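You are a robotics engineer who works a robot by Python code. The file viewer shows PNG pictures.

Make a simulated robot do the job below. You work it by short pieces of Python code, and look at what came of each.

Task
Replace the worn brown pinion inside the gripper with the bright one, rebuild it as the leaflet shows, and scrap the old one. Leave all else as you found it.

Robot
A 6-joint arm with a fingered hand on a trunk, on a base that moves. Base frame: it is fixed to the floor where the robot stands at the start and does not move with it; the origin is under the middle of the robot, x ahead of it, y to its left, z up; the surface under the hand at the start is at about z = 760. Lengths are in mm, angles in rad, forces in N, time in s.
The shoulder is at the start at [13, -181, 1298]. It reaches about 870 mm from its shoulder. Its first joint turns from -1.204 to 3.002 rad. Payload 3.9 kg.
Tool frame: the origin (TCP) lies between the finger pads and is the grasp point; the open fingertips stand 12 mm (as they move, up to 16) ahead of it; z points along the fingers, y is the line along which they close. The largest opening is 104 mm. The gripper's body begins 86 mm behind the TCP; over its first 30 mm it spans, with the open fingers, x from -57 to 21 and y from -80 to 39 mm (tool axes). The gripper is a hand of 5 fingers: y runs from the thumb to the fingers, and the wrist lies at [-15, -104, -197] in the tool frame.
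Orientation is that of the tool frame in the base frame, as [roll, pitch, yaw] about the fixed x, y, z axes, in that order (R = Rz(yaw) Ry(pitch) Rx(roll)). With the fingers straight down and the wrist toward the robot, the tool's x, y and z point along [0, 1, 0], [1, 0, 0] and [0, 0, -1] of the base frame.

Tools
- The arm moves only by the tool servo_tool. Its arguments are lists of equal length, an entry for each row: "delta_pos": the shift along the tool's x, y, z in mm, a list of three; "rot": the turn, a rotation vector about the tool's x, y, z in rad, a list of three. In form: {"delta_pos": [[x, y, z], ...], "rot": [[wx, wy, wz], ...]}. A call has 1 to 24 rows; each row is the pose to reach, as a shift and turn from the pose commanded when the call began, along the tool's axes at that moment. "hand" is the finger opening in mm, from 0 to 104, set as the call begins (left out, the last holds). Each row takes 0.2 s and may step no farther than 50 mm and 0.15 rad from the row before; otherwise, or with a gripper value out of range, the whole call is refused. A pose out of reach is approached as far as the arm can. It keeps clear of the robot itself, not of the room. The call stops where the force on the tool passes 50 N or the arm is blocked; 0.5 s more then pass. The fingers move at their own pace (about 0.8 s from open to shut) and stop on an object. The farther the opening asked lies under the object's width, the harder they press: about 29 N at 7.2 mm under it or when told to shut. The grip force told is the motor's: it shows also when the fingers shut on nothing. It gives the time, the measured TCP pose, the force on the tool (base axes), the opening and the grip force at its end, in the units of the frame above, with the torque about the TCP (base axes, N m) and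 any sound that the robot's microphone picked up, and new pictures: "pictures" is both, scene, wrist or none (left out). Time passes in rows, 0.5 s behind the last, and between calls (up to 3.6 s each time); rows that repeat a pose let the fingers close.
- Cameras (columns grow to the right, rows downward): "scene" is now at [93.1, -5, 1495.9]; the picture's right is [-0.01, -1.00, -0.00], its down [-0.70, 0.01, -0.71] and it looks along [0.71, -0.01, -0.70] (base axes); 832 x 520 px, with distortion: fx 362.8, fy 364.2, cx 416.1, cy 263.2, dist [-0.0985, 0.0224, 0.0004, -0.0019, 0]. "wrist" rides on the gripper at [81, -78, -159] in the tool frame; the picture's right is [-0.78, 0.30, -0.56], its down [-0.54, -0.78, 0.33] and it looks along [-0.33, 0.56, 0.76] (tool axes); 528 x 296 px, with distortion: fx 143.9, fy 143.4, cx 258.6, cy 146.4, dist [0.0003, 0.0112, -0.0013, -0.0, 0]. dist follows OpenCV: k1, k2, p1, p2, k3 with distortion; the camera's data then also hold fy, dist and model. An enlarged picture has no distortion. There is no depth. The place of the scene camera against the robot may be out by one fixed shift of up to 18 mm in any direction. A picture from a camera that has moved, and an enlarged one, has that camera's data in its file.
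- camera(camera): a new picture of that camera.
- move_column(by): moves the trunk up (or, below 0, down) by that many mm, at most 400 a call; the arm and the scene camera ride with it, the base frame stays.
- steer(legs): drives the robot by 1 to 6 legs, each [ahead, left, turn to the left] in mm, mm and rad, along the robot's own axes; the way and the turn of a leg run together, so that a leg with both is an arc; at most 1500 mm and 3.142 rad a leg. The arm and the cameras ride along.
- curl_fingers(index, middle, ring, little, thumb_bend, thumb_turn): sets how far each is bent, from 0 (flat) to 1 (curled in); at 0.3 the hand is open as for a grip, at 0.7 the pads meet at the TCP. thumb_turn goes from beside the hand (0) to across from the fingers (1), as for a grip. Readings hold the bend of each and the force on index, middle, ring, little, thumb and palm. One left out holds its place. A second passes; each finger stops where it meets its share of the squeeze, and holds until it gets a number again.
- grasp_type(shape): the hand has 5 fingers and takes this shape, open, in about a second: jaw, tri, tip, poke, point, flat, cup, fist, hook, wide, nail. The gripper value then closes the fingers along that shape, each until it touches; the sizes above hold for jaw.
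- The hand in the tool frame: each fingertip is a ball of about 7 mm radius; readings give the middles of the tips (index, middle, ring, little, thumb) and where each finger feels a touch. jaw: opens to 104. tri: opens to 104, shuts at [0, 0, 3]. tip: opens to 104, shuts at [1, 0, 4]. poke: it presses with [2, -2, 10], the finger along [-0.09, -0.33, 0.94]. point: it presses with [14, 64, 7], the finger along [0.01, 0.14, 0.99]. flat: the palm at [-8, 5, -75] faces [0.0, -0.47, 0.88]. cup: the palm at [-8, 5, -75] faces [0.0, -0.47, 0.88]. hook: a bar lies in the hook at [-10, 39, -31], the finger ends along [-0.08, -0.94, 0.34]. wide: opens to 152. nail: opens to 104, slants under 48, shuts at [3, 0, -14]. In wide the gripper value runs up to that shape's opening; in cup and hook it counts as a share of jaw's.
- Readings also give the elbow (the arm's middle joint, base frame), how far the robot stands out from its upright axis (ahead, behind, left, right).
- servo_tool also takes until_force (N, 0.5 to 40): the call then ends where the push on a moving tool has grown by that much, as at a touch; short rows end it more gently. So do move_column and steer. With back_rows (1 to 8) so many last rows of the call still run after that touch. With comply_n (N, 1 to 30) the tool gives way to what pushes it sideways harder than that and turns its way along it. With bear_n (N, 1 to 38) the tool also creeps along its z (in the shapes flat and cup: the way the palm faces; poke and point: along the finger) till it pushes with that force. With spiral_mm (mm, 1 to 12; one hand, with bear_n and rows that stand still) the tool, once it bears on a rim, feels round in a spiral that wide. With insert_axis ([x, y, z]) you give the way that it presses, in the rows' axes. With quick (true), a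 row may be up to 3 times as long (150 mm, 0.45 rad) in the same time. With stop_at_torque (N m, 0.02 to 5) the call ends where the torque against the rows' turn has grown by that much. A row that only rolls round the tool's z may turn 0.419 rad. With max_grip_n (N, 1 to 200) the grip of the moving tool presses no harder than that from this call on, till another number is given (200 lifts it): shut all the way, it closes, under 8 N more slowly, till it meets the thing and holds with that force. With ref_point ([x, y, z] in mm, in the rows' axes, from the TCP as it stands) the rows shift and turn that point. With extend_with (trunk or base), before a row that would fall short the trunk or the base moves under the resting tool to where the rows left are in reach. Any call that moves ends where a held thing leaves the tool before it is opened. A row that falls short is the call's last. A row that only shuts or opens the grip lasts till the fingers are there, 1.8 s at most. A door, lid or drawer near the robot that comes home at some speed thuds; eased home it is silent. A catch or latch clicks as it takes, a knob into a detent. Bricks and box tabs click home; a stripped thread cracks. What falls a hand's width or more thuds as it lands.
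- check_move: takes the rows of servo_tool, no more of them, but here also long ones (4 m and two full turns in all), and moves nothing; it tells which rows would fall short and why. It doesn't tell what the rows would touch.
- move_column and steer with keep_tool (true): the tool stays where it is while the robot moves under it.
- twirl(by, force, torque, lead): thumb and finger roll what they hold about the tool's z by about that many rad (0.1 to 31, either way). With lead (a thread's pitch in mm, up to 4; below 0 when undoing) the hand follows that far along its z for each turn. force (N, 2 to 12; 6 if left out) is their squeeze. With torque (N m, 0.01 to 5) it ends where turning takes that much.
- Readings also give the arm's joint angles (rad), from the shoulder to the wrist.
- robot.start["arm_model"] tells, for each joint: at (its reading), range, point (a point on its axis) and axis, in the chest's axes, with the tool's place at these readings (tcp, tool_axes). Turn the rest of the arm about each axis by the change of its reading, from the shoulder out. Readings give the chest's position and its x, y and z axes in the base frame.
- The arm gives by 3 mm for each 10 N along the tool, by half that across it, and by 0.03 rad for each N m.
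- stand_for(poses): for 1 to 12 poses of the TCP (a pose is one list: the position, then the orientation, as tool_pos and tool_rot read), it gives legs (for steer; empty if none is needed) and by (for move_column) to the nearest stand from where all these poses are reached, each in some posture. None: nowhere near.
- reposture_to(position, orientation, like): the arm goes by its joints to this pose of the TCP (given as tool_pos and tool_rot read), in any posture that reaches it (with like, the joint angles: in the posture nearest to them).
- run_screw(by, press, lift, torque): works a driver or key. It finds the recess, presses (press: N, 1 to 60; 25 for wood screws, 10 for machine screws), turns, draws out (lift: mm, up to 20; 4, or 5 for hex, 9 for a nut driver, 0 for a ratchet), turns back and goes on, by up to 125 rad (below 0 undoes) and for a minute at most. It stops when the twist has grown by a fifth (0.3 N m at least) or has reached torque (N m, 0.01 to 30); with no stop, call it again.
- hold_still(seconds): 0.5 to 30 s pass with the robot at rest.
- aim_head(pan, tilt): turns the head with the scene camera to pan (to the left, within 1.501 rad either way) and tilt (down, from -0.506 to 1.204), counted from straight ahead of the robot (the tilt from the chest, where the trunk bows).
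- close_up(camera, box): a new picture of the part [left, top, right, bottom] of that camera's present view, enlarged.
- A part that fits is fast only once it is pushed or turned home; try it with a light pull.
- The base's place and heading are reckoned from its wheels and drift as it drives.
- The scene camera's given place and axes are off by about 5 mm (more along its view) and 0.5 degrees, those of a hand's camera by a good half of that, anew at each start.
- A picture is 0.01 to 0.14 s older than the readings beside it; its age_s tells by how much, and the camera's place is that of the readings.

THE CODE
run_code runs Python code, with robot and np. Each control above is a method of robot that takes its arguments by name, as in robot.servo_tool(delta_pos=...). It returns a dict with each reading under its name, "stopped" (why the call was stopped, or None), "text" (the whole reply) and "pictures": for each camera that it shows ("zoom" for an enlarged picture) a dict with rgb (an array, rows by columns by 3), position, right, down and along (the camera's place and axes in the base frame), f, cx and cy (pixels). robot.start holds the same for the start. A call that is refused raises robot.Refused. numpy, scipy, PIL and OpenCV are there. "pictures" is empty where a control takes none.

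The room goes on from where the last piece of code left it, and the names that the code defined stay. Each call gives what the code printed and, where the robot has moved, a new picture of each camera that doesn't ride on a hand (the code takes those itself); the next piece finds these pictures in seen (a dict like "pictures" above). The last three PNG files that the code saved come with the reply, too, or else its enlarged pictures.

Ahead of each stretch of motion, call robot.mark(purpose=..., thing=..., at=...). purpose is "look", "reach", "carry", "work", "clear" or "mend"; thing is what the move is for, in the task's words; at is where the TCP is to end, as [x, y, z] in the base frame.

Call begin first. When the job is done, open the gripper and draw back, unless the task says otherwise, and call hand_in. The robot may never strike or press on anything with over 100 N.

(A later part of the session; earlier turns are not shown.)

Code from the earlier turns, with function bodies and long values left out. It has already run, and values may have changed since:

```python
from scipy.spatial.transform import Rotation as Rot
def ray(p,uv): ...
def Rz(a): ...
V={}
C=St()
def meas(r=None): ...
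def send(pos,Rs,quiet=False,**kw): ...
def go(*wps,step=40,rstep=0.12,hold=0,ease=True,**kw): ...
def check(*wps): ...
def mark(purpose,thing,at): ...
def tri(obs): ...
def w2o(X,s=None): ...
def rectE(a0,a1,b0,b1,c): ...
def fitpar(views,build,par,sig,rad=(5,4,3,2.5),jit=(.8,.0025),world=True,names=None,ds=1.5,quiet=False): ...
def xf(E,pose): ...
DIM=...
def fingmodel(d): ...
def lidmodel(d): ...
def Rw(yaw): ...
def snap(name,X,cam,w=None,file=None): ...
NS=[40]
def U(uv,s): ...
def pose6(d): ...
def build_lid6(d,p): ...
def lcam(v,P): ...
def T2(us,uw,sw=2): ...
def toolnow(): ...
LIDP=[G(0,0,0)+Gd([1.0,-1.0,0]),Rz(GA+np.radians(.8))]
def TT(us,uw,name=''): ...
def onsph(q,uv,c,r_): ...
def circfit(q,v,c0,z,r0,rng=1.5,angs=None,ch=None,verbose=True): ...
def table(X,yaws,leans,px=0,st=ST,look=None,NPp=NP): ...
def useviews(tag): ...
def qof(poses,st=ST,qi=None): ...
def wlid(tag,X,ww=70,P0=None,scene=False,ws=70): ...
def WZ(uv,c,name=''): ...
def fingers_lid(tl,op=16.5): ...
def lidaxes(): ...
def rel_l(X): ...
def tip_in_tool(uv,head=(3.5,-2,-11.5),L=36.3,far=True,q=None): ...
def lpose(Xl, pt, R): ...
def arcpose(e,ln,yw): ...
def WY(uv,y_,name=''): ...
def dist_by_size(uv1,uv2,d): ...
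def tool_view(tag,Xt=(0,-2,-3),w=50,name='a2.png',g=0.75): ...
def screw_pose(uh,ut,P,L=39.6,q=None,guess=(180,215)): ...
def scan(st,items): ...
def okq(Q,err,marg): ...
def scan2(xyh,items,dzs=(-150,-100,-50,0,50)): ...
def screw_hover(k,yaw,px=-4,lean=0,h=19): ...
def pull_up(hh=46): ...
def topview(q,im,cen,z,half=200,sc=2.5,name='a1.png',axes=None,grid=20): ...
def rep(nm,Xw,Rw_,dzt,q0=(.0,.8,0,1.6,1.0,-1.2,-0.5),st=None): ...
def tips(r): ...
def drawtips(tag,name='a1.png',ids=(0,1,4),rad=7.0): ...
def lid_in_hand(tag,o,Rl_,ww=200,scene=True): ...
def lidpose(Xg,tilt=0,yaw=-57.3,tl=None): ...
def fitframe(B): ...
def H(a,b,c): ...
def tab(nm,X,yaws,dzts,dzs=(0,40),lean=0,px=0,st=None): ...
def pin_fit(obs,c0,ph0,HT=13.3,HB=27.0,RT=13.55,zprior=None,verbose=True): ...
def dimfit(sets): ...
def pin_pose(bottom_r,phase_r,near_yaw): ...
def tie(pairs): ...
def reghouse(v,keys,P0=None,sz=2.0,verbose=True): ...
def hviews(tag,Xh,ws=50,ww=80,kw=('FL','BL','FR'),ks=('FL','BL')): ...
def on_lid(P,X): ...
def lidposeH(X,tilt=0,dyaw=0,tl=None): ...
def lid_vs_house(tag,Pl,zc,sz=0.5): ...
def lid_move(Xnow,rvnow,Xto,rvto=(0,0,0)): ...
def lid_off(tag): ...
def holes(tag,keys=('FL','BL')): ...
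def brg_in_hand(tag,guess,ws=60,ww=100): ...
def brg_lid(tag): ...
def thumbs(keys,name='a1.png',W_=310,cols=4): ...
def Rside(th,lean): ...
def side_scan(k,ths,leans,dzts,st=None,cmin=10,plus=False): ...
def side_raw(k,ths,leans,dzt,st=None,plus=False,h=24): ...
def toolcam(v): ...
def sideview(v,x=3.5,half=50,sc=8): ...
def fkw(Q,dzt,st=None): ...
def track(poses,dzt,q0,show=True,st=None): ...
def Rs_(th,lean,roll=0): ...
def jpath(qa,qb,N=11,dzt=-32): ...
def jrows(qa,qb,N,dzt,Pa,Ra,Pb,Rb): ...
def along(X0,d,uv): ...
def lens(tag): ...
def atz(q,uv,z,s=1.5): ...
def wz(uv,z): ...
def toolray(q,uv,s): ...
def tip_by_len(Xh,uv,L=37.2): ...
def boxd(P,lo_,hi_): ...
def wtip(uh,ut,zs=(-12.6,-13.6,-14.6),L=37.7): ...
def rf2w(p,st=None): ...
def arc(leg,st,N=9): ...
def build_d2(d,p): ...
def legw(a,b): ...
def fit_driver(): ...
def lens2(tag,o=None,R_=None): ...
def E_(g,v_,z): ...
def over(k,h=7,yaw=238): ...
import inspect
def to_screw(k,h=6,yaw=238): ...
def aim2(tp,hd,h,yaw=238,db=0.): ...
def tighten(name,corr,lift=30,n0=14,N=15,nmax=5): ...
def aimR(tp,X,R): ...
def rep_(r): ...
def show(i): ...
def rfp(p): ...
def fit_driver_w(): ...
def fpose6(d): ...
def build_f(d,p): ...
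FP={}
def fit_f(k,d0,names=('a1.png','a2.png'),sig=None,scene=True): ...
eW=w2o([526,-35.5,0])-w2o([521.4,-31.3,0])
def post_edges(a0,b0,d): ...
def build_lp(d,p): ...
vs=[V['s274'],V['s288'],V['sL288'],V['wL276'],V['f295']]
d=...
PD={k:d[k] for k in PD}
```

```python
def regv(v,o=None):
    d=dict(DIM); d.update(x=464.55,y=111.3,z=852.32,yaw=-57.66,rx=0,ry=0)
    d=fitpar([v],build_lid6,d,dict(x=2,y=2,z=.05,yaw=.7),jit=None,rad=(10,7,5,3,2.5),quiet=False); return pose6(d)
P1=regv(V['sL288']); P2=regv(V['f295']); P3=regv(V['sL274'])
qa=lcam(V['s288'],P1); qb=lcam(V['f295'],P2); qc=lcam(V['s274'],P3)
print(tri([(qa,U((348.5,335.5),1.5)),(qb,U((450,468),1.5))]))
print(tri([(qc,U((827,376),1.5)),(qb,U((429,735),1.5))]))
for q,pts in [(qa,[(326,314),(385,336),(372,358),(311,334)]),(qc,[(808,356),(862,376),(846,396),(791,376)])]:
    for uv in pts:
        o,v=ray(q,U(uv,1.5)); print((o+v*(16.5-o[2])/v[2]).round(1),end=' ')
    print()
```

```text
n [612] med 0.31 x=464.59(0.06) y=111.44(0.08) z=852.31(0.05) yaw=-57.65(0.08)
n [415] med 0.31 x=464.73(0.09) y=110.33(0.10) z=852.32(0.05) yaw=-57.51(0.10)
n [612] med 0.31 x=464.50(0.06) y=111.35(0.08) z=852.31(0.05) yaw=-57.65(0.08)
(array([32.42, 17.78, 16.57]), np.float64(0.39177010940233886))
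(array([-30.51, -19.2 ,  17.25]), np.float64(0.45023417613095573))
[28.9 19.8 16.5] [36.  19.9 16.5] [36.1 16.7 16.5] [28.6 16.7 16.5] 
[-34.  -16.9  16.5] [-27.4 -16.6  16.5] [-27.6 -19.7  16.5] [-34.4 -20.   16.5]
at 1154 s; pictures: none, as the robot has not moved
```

```python
PD=dict(tw=5.0,tl=3.05,c0=2.0,c1=13.6,c2=16.6,tw2=3.55,tl2=1.6,sw=7.0,sl=4.15,aL=-30.8,bL=-18.6,aR=32.4,bR=18.1)
d=dict(DIM,**PD); d.update(x=464.55,y=111.3,z=852.32,yaw=-57.66,rx=0,ry=0)
d=fitpar(vs,build_lp,d,dict(aL=.7,bL=.7,aR=.7,bR=.7,tw=.4,tl=.3,c0=.5,c1=.5,c2=.5,tw2=.3,tl2=.3,sw=.5,sl=.3),rad=(4,3,2.5,2),jit=(3,.006),ds=.8,names=['a3.png'])
PD={k:d[k] for k in PD}
def fin_lid(d):  # finger pose in the lid frame
    return np.array([d['ba'],d['bb'],d['bc']]),Rot.from_rotvec(np.radians([d['brx'],d['bry'],0])).as_matrix()@Rz(np.radians(d['byaw']))
def build_lpf(d,p):
    o,R=pose6(d); E,occ=build_lp(d,p); E2,B2=fingmodel(d); of,Rf=fin_lid(d); ps=(o+R@of,R@Rf)
    s_=17.3; E2=E2+rectE(-d['fw'],d['fw'],-d['fl'],d['fl'],d.get('seam',17.5))
    Es=[E,xf(E2,ps)]; occ=occ+[(ps,B2)]
    for pf in d.get('others',[]):
        ps2=(o+R@pf[0],R@pf[1]); E3,B3=fingmodel(d); Es.append(xf(E3,ps2)); occ.append((ps2,B3))
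    return np.concatenate(Es),occ
print('tips' in V['wL296'], V['wL296'].keys())
```

```text
n [682, 550, 1390, 664, 974] med 0.26 aL=-30.98(0.08) bL=-18.76(0.09) aR=32.29(0.07) bR=17.94(0.10) tw=5.02(0.05) tl=3.06(0.06) c0=2.26(0.19) c1=14.16(0.16) c2=16.48(0.17) tw2=3.47(0.11) tl2=1.75(0.07) sw=7.47(0.09) sl=4.09(0.09)
True dict_keys(['position', 'right', 'down', 'along', 'f', 'cx', 'cy', 'age_s', 'rgb', 'tool', 'tips', 'cam', 'stand', 'pid', '_R', '_lab'])
at 1154 s; pictures: a3.png
```

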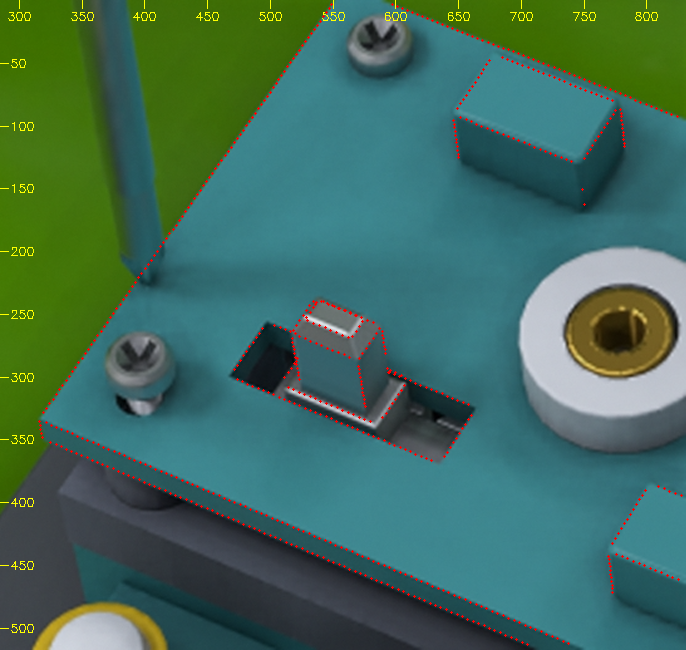

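```python
LD=dict(x=464.7,y=110.3,z=852.32,yaw=-57.6,rx=0,ry=0)
def look_f(f0,s,others=(),names=('a1.png','a2.png'),sf=2.5):
    NS[0]+=1; t=str(NS[0]); X=H(f0['ba'],f0['bb'],15)
    A_=snap('sF'+t,w2o(X),'scene',w=70); B_=snap('wF'+t,w2o(X)+eW,'wrist',w=150)
    # each camera on its own: lid first, then the finger
    out=[]
    for v,nm,e_ in ((A_,names[0],np.zeros(3)),(B_,names[1],np.array([4.5,-4.2,0]))):
        d=dict(DIM,**PD); d.update(LD); d.update(f0); d['others']=list(others); d['x']+=e_[0]; d['y']+=e_[1]
        sg=dict(x=2,y=2,z=.8 if v is B_ else .05,yaw=.6,ba=sf,bb=sf,bc=1.5 if v is B_ else .05,byaw=1.5,brx=1,bry=1)
        if v is B_: sg.update(rx=.4,ry=.4)
        out.append((v,nm,d,sg))
    v,nm,d,sg=out[1]; dw=fitpar([v],build_lpf,d,sg,rad=(14,10,7,5,3,2.5),jit=None,names=[nm])
    v,nm,d,sg=out[0]; d.update({k:dw[k] for k in ('ba','bb','bc','byaw','brx','bry')}); ds_=fitpar([v],build_lpf,d,sg,rad=(10,7,5,3,2.5),jit=None,names=[nm])
    for nm,d in (('wrist',dw),('scene',ds_)):
        of,Rf=fin_lid(d); sk=of+Rf@[0,10.0,0]; print(nm,'socket-post',(sk-[d['a'+s],d['b'+s],0]).round(1),'yaw %.1f tilt %.1f %.1f'%((d['byaw']+90)%180-90,d['brx'],d['bry']))
    C.Pw=pose6(dw); return dw,ds_
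dw,ds_=look_f(dict(ba=-32,bb=-6,bc=28,byaw=180,brx=0,bry=0),'L')
```

```text
n [450] med 0.14 x=469.35(0.25) y=105.68(0.13) z=852.04(0.59) yaw=-57.50(0.19) ba=-32.85(0.47) bb=-4.82(0.61) bc=27.41(1.12) byaw=179.69(0.55) brx=-0.17(0.53) bry=-0.40(0.45) rx=-0.07(0.33) ry=-0.11(0.34)
n [231] med 0.52 x=464.92(0.09) y=109.87(0.06) z=852.32(0.05) yaw=-57.56(0.12) ba=-33.14(0.98) bb=-4.83(0.82) bc=27.41(0.05) byaw=179.73(1.47) brx=-0.18(1.00) bry=-0.45(0.91)
wrist socket-post [-1.9  3.9 27.4] yaw -0.3 tilt -0.2 -0.4
scene socket-post [-2.2  3.9 27.4] yaw -0.3 tilt -0.2 -0.5
at 1154 s; pictures: a2.png, a1.png
```

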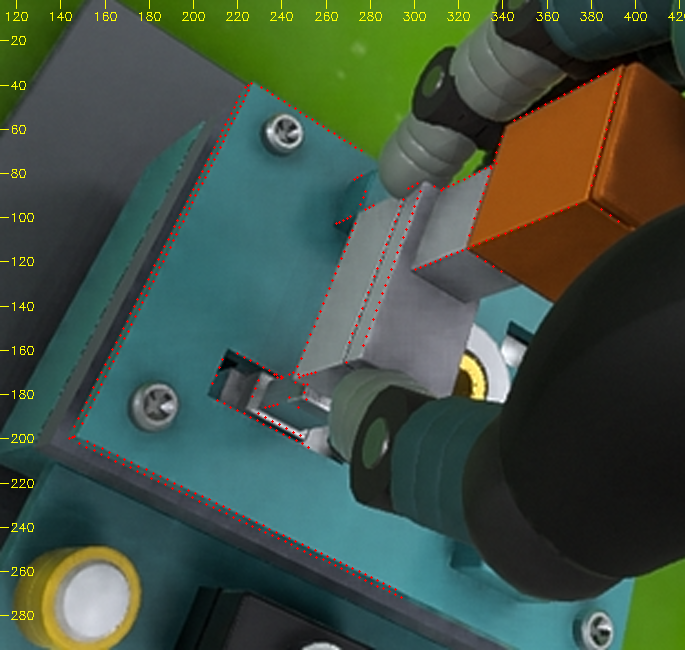

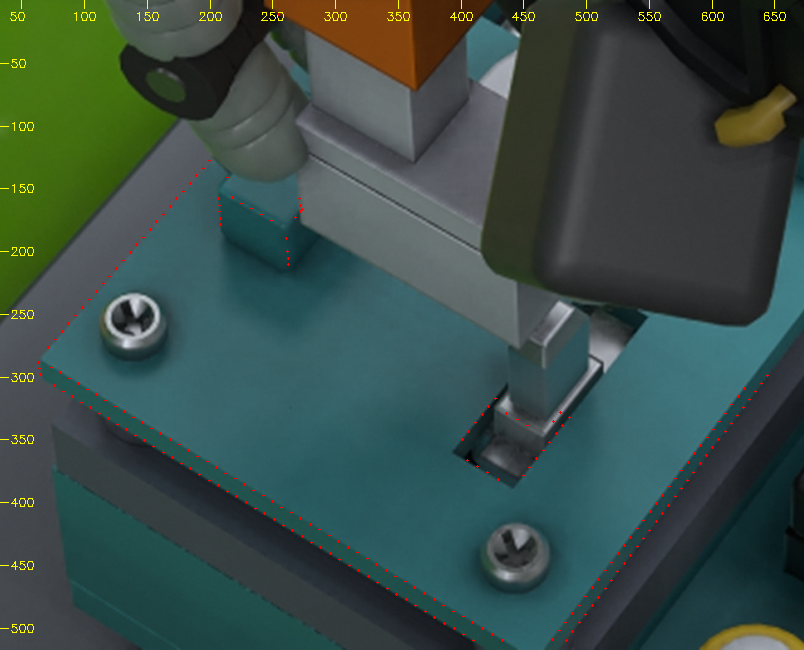

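```python
dl=lidaxes()@np.array([1.9,-3.9,-8.3]); mark('carry','left grey finger',C.p+dl)
r=go((C.p+dl,),step=4,hold=1)
dw,ds_=look_f(dict(ba=-31,bb=-8.7,bc=19.2,byaw=180,brx=0,bry=0),'L')
```

```text
t 1155.4 pos [458.7 111.1 892.3] rpy [179.91   0.   118.77] F [-0.7, 0.0, 0.0] M [0.0, 0.0, 0.02] w 29.4 gf 18.0 ff [8.8, 8.0, 0.0, 0.0, 16.7, 0.0] stop None
   > touch: [[9.6, 17.1, 3.3], [-8.8, 17.3, 2.5], -, -, [1.2, -16.7, 1.3]]
   > joints allow a turn about the tool's z of: [0.524, -1.222]
   > stops so far: 2
n [401] med 0.21 x=469.48(0.27) y=105.58(0.15) z=852.48(0.60) yaw=-57.63(0.21) ba=-31.46(0.49) bb=-8.74(0.68) bc=18.52(1.15) byaw=178.89(0.58) brx=-0.50(0.54) bry=-0.57(0.45) rx=-0.05(0.33) ry=-0.05(0.35)
n [220] med 0.49 x=464.87(0.11) y=110.00(0.07) z=852.32(0.05) yaw=-57.62(0.13) ba=-31.93(0.46) bb=-8.87(0.35) bc=18.52(0.05) byaw=178.96(1.47) brx=-0.43(0.49) bry=-0.44(0.44)
wrist socket-post [-0.7  0.  18.6] yaw -1.1 tilt -0.5 -0.6
scene socket-post [-1.1 -0.1 18.6] yaw -1.0 tilt -0.4 -0.4
at 1155 s; pictures: scene, a2.png, a1.png
```

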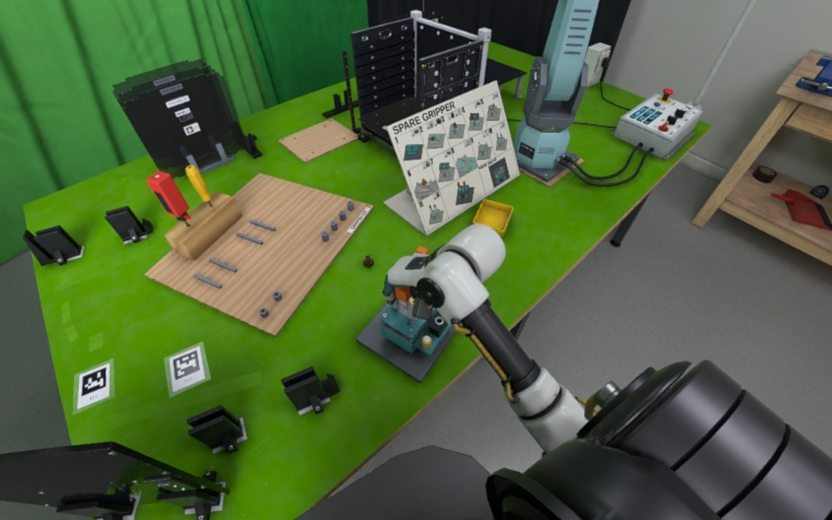

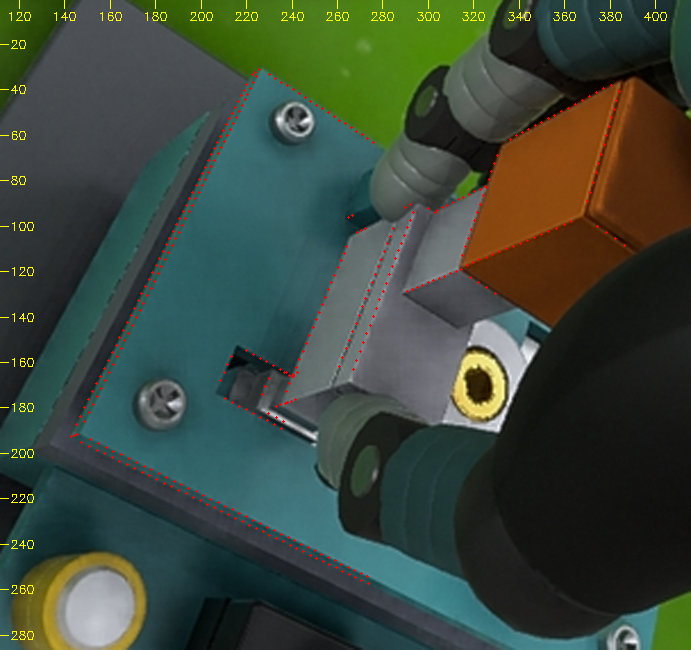

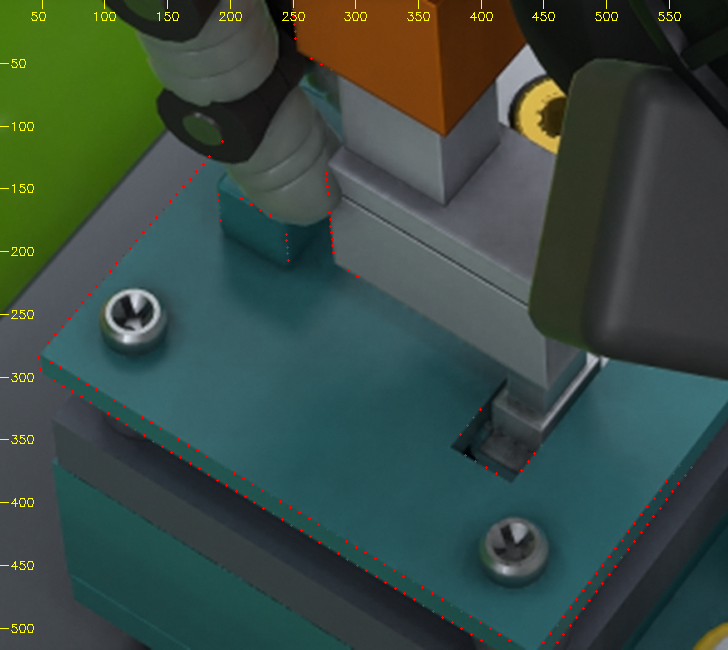

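```python
A=lidaxes(); c_=A@np.array([0.9,-0.2,0]); p0=C.p.copy(); z0=meas()[0][2]
mark('carry','left grey finger',p0+c_+[0,0,-17.5])
rows=[p0+c_+[0,0,z_] for z_ in (-1,-3,-5,-7.5,-10,-12.5,-15,-17,-19,-21)]
r=send(rows,[C.R]*len(rows),until_force=5); print(r['tool_pos'][2]-z0,r.get('heard'))
dw,ds_=look_f(dict(ba=-31,bb=-8.7,bc=19.2+r['tool_pos'][2]-z0,byaw=180,brx=0,bry=0),'L')
```

```text
t 1158.0 pos [458.8 108.8 876.9] rpy [179.91  -0.11 118.77] F [1.2, 0.8, 0.3] M [-0.01, -0.02, -0.01] w 29.3 gf 18.0 ff [9.5, 8.5, 0.0, 0.0, 16.1, 0.1] stop stopped in row 10: the force on the tool changed by as much as was asked; the commanded pose now lies on the row's line, as far along as the tool got
   > touch: [[8.6, 17.1, 4.4], [-9.0, 17.2, 3.0], -, -, [1.0, -17.2, 1.7]]
   > joints allow a turn about the tool's z of: [0.524, -1.222]
   > heard: snap
   > stops so far: 2
   > stopped in row 10: the force on the tool changed by as much as was asked; the commanded pose now lies on the row's line, as far along as the tool got
-15.399999999999977 snap
n [362] med 0.16 x=470.08(0.30) y=106.41(0.15) z=852.10(0.58) yaw=-57.64(0.23) ba=-30.87(0.46) bb=-9.60(0.58) bc=2.70(1.11) byaw=178.92(0.54) brx=0.44(0.53) bry=-0.09(0.45) rx=-0.03(0.33) ry=-0.09(0.35)
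n [176] med 0.45 x=464.74(0.14) y=109.94(0.09) z=852.32(0.05) yaw=-57.66(0.14) ba=-31.07(0.76) bb=-9.47(0.56) bc=2.70(0.05) byaw=178.78(1.33) brx=0.84(0.46) bry=-0.25(0.52)
wrist socket-post [-0.1 -0.8  2.6] yaw -1.1 tilt 0.4 -0.1
scene socket-post [-0.3 -0.7  2.6] yaw -1.2 tilt 0.8 -0.2
at 1158 s; pictures: scene, a2.png, a1.png
```

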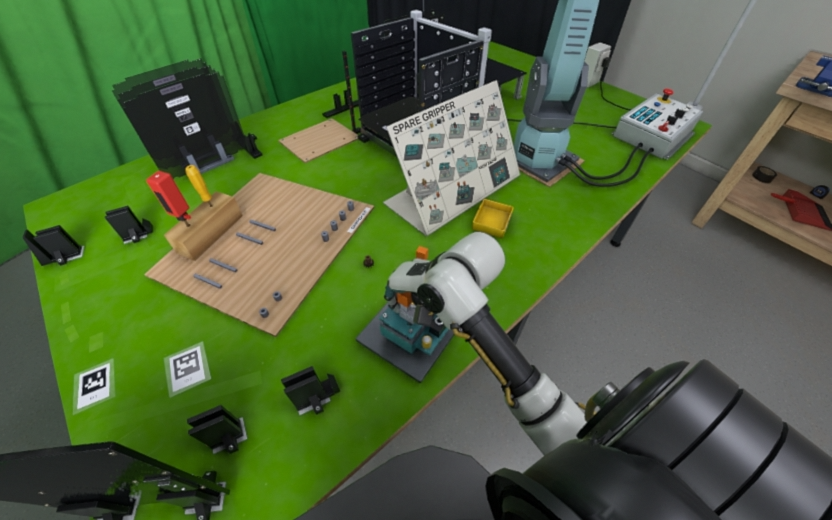

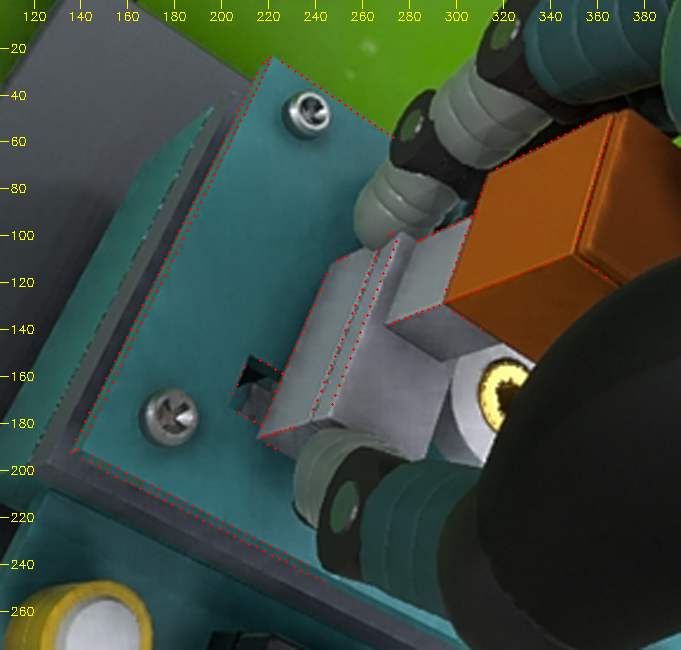

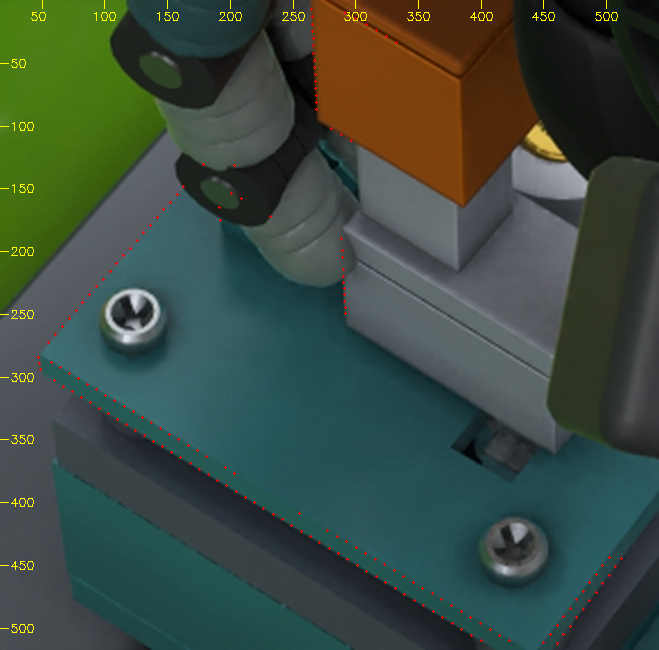

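```python
mark('work','left grey finger',C.p+[0,0,-1])
r=send([C.p]*4,[C.R]*4,bear_n=10); zs_=r['tool_pos'][2]
p0=C.p.copy(); rows=[p0+[0,0,z_] for z_ in (2.5,3.5,4.5,5.2,5.2,5.2)]
r=send(rows,[C.R]*len(rows)); print(r['tool_pos'][2]-zs_,r.get('heard'))
dw,ds_=look_f(dict(ba=-31,bb=-9.4,bc=2,byaw=179,brx=0,bry=0),'L')
```

```text
t 1159.1 pos [459.1 109.8 874.9] rpy [179.51   0.17 118.95] F [0.7, 1.1, 9.8] M [-0.02, -0.01, 0.01] w 29.8 gf 18.1 ff [9.8, 8.8, 0.0, 0.0, 17.4, 0.0] stop None
   > mean force: [0.97, 1.12, 7.26]
   > touch: [[8.3, 17.4, 4.1], [-9.6, 16.7, 2.6], -, -, [0.8, -16.4, 2.5]]
   > joints allow a turn about the tool's z of: [0.524, -1.222]
   > stops so far: 2
t 1160.4 pos [458.3 109.  875.2] rpy [179.68  -0.06 118.95] F [1.5, 2.6, 4.2] M [0.03, -0.01, -0.01] w 29.7 gf 17.8 ff [9.6, 9.1, 0.1, 0.1, 16.2, 0.0] stop None
   > mean force: [1.32, 2.03, 3.36]
   > touch: [[9.2, 17.1, 2.9], [-9.5, 16.9, 3.5], -, -, [-0.8, -16.9, 2.8]]
   > joints allow a turn about the tool's z of: [0.524, -1.222]
   > stops so far: 2
0.3000000000000682 None
n [363] med 0.12 x=469.65(0.31) y=106.47(0.15) z=852.21(0.58) yaw=-57.52(0.23) ba=-30.53(0.46) bb=-9.29(0.56) bc=1.80(1.09) byaw=178.94(0.55) brx=0.33(0.52) bry=0.01(0.45) rx=-0.03(0.33) ry=-0.05(0.35)
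n [177] med 0.40 x=464.79(0.14) y=109.93(0.09) z=852.32(0.05) yaw=-57.62(0.14) ba=-30.66(0.76) bb=-9.17(0.56) bc=1.80(0.05) byaw=178.72(1.31) brx=0.81(0.47) bry=-0.15(0.53)
wrist socket-post [ 0.3 -0.5  1.7] yaw -1.1 tilt 0.3 0.0
scene socket-post [ 0.1 -0.4  1.7] yaw -1.3 tilt 0.8 -0.1
at 1160 s; pictures: scene, a2.png, a1.png
```

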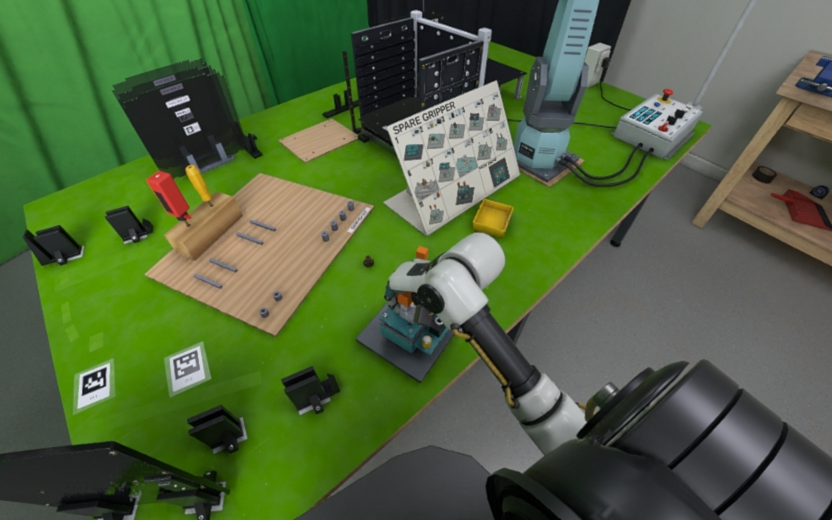

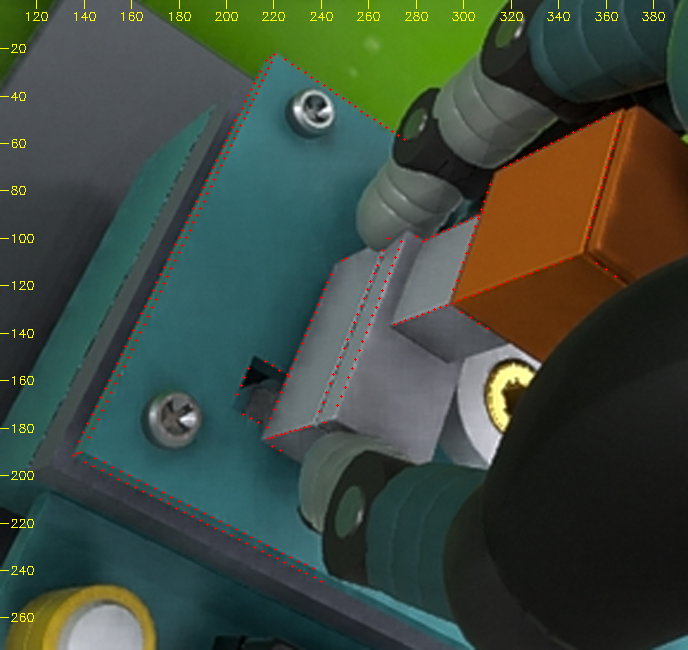

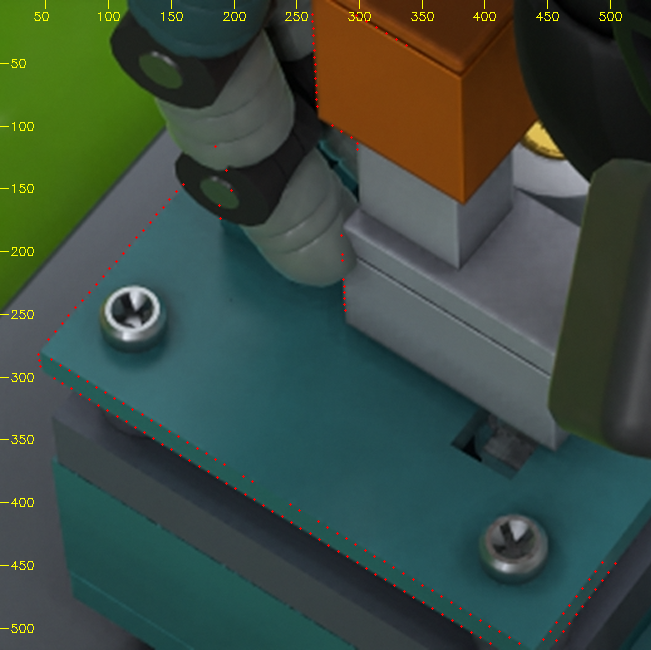

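```python
p0=C.p.copy(); mark('work','left grey finger',p0+[0,0,4.5])
rows=[p0+[0,0,z_] for z_ in (1.5,3,4.5,4.5,4.5,4.5)]
r=send(rows,[C.R]*len(rows)); print(r['tool_pos'][2]-zs_,r.get('heard'))
dw,ds_=look_f(dict(ba=-30.6,bb=-9.3,bc=2,byaw=179,brx=0,bry=0),'L')
```

```text
t 1161.7 pos [459.2 109.1 878.1] rpy [179.79  -0.11 118.95] F [0.8, 1.3, -5.5] M [0.0, -0.01, -0.02] w 29.3 gf 18.2 ff [8.2, 8.1, 0.0, 0.0, 15.4, 0.0] stop None
   > mean force: [1.31, 0.89, -4.4]
   > touch: [[8.0, 16.7, 3.4], [-9.2, 16.8, 3.5], -, -, [-0.1, -18.5, 2.2]]
   > joints allow a turn about the tool's z of: [0.524, -1.222]
   > stops so far: 2
3.2000000000000455 None
n [361] med 0.13 x=469.64(0.30) y=106.93(0.15) z=852.41(0.58) yaw=-57.58(0.23) ba=-30.14(0.45) bb=-9.32(0.56) bc=2.08(1.10) byaw=179.63(0.56) brx=0.78(0.53) bry=0.30(0.45) rx=0.10(0.33) ry=-0.08(0.35)
n [165] med 0.42 x=464.80(0.14) y=109.90(0.09) z=852.32(0.05) yaw=-57.62(0.14) ba=-30.50(0.93) bb=-9.47(0.71) bc=2.08(0.05) byaw=179.55(1.40) brx=1.20(0.59) bry=0.21(0.65)
wrist socket-post [ 0.8 -0.6  1.9] yaw -0.4 tilt 0.8 0.3
scene socket-post [ 0.4 -0.7  1.9] yaw -0.5 tilt 1.2 0.2
at 1162 s; pictures: scene, a2.png, a1.png
```

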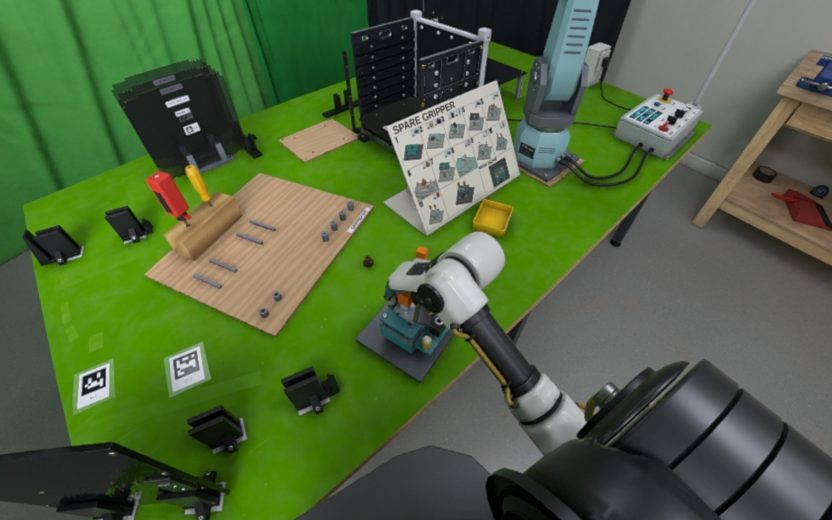

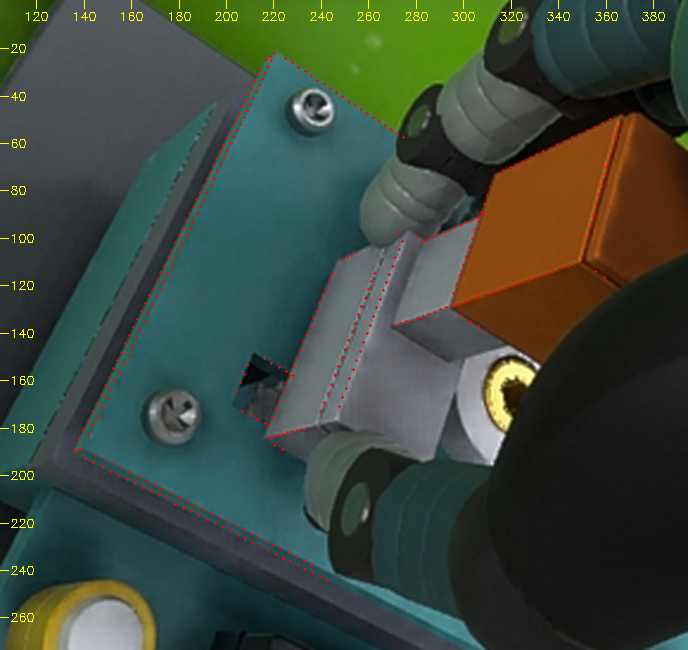

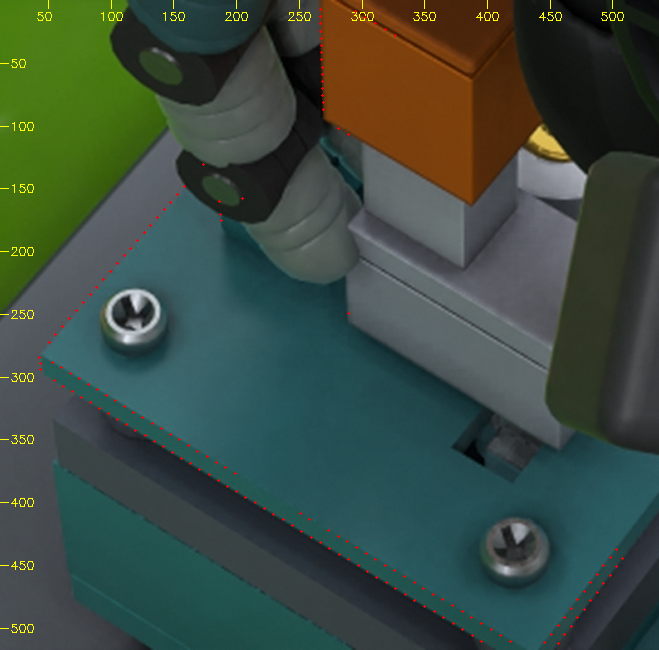

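```python
FL_=(np.array([dw['ba'],dw['bb'],1.8]),Rz(np.pi))
p0=C.p.copy(); pm=meas()[0]; top=np.r_[p0[:2],p0[2]+955-pm[2]-2]
mark('clear','left grey finger',top)
r=send([p0+[0,0,-1.5]]*2+[p0+[0,0,4]],[C.R]*3,hand=56); assert max(r['finger forces'])<1
offp=C.p-meas()[0]
ph=w2o([FP['R']['x'],FP['R']['y'],862])+eW+offp; Rh=Rw(131.4)
mark('reach','right grey finger',ph-[0,0,80])
w=[(top,),(np.r_[top[:2]+(ph-top)[:2]*.3,top[2]+3],),(np.r_[top[:2]+(ph-top)[:2]*.9,ph[2]+35],Rh),(ph,)]
check(*w); r=go(*w,step=32)
dR=fit_f('R',dict(FP['R'],x=FP['R']['x']+4.5,y=FP['R']['y']-4))
```

```text
t 1162.8 pos [457.6 108.4 883. ] rpy [179.74   0.   119.  ] F [-0.2, 0.7, 0.1] M [0.0, -0.01, -0.02] w 54.6 gf 0.0 ff [0.1, 0.0, 0.0, 0.2, 0.0, 0.1] stop None
   > joints allow a turn about the tool's z of: [0.524, -1.222]
   > stops so far: 2
every row is in reach
t 1165.6 pos [630.6   2.9 861.5] rpy [-179.56   -0.11  128.11] F [-0.3, 0.3, 0.0] M [0.02, 0.0, 0.02] w 55.7 gf 0.0 ff [0.1, 0.1, 0.0, 0.1, 0.1, 0.0] stop None
   > joints allow a turn about the tool's z of: [2.618, -0.698]
   > stops so far: 2
n [202] med 0.48 x=618.43(0.41) y=27.39(0.09) z=760.43(0.97) yaw=-48.11(0.45)
block in tool [  0.3  -3.1 100.9] yaw rel 179.3
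at 1166 s; pictures: scene, a1.png, a2.png
```

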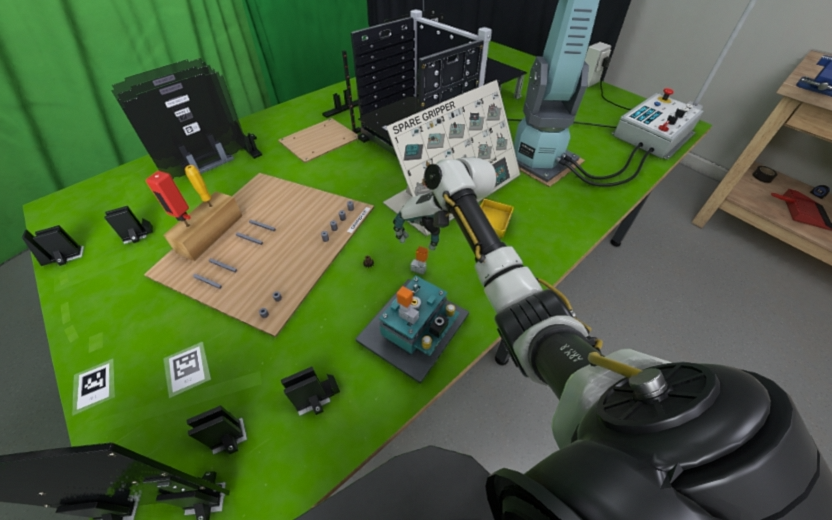

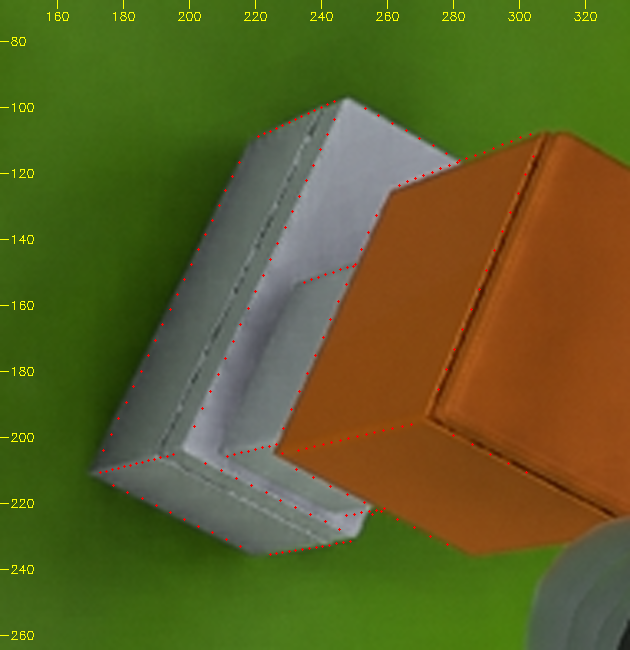

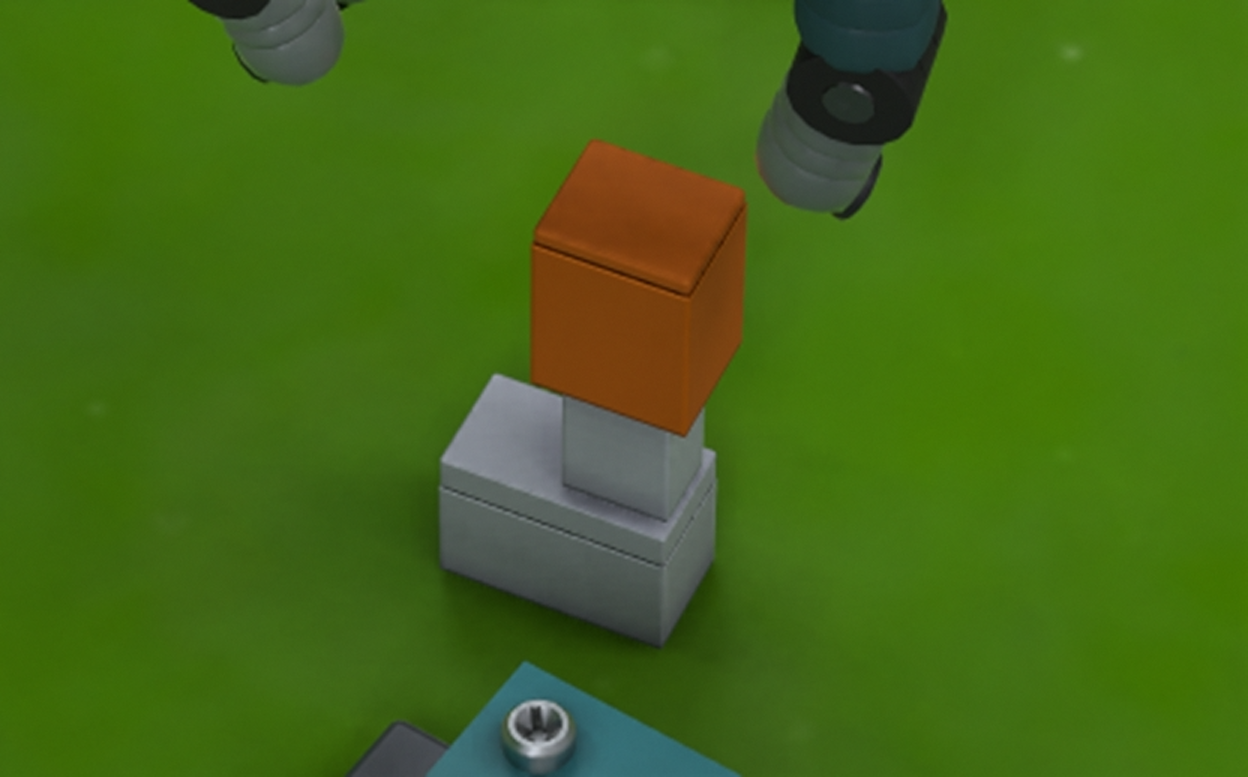

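```python
pm,Rm=toolnow(); dl=Rm@np.array([1.5,-3.0,79.6]); Rn=C.R@Rz(np.radians(-0.6))
mark('reach','right grey finger',C.p+dl)
r=go((C.p+dl*[1,1,.2],Rn),(C.p+dl,),step=18,hand=52); print(r['fingertips'])
dR=fit_f('R',dR)
```

```text
t 1167.9 pos [623.3  -0.2 782.4] rpy [-179.51   -0.29  128.57] F [-0.6, 0.3, -1.1] M [0.02, 0.02, -0.01] w 51.6 gf 0.0 ff [0.1, 0.0, 0.0, 0.0, 0.0, 0.1] stop None
   > joints allow a turn about the tool's z of: [2.443, -0.349]
   > stops so far: 2
[[7.5, 33.3, 4.2], [-8.8, 32.9, 4.1], [-25.2, -6.6, -55.4], [-37.4, -8.8, -62.1], [1.0, -34.6, 3.4]]
n [149] med 0.25 x=619.62(0.39) y=28.79(0.08) z=761.18(0.58) yaw=-48.77(0.38)
block in tool [-1.4  1.4 20.1] yaw rel -179.4
at 1168 s; pictures: scene, a1.png, a2.png
```

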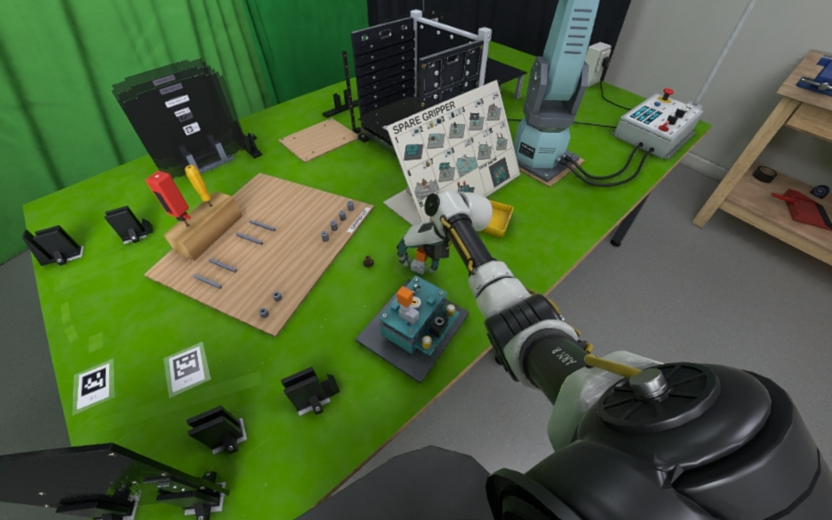

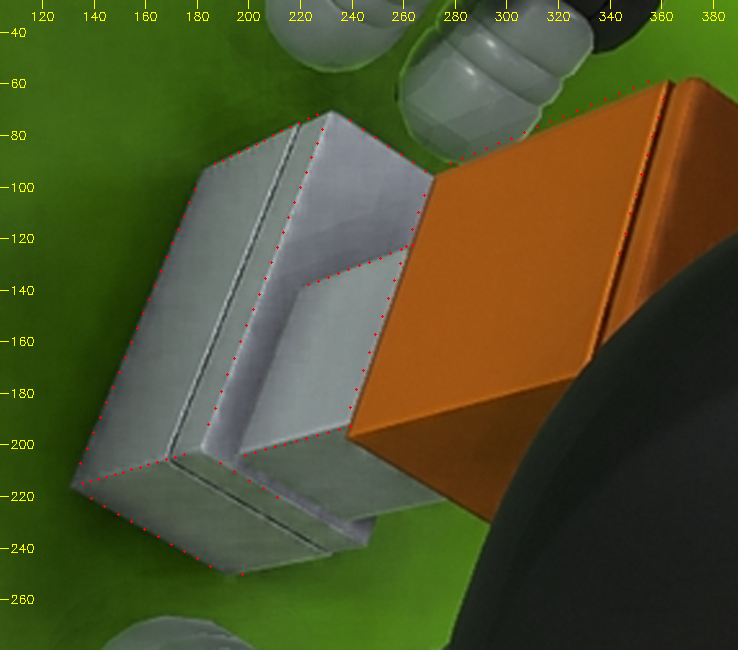

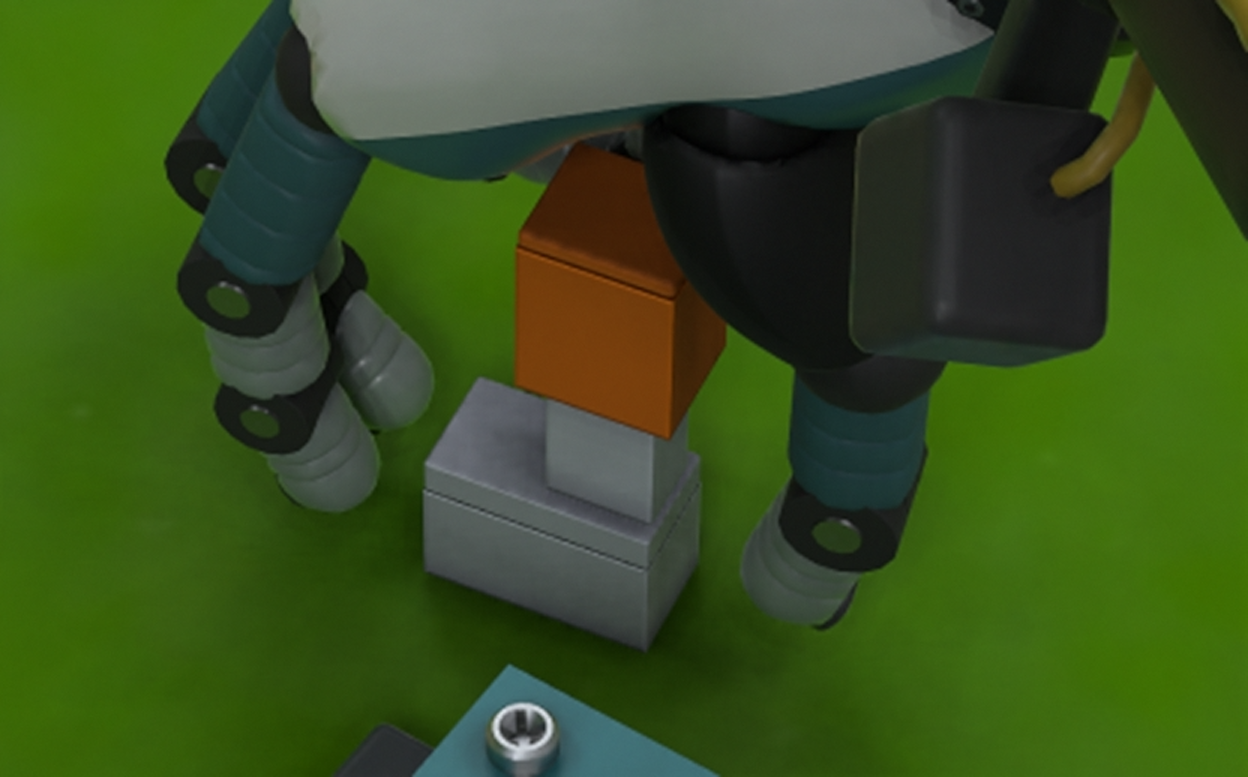

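```python
pm,Rm=toolnow(); dl=Rm@np.array([-0.9,0.9,-0.4]); p1=C.p+dl
r=send([p1],[C.R],hand=43,quiet=True)
dR=fit_f('R',dR,scene=False)
p,R=toolnow(); tl=(w2o(fpose6(dR)[0])-p)@R
if abs(tl[0])<1.3:
    r=send([C.p]*4,[C.R]*4,hand=0,max_grip_n=18); print(r['fingertips'])
    dR=fit_f('R',dR)
```

```text
n [135] med 0.28 x=619.37(0.46) y=28.48(0.08) z=760.74(0.65) yaw=-48.91(0.42)
block in tool [ 0.  -0.2 19.7] yaw rel -179.2
t 1170.5 pos [624.8   0.7 783.1] rpy [-179.74   -0.34  128.63] F [-0.4, 1.0, 0.2] M [0.01, 0.0, 0.02] w 28.4 gf 12.6 ff [5.9, 5.8, 0.1, 0.0, 11.4, 0.0] stop None
   > mean force: [-0.06, 0.02, -0.08]
   > touch: [[6.8, 17.2, 3.8], [-7.9, 16.6, 4.2], -, -, [-0.7, -18.8, 2.6]]
   > joints allow a turn about the tool's z of: [2.443, -0.349]
   > stops so far: 2
[[8.7, 21.5, 4.1], [-8.6, 21.1, 3.6], [-25.0, -6.1, -63.7], [-36.3, -6.3, -70.0], [0.1, -23.8, 2.7]]
n [115] med 0.59 x=617.58(0.71) y=28.57(0.11) z=759.38(0.99) yaw=-50.35(0.57)
block in tool [-2.  -0.5 22.3] yaw rel -177.7
at 1171 s; pictures: scene, a1.png, a2.png
```

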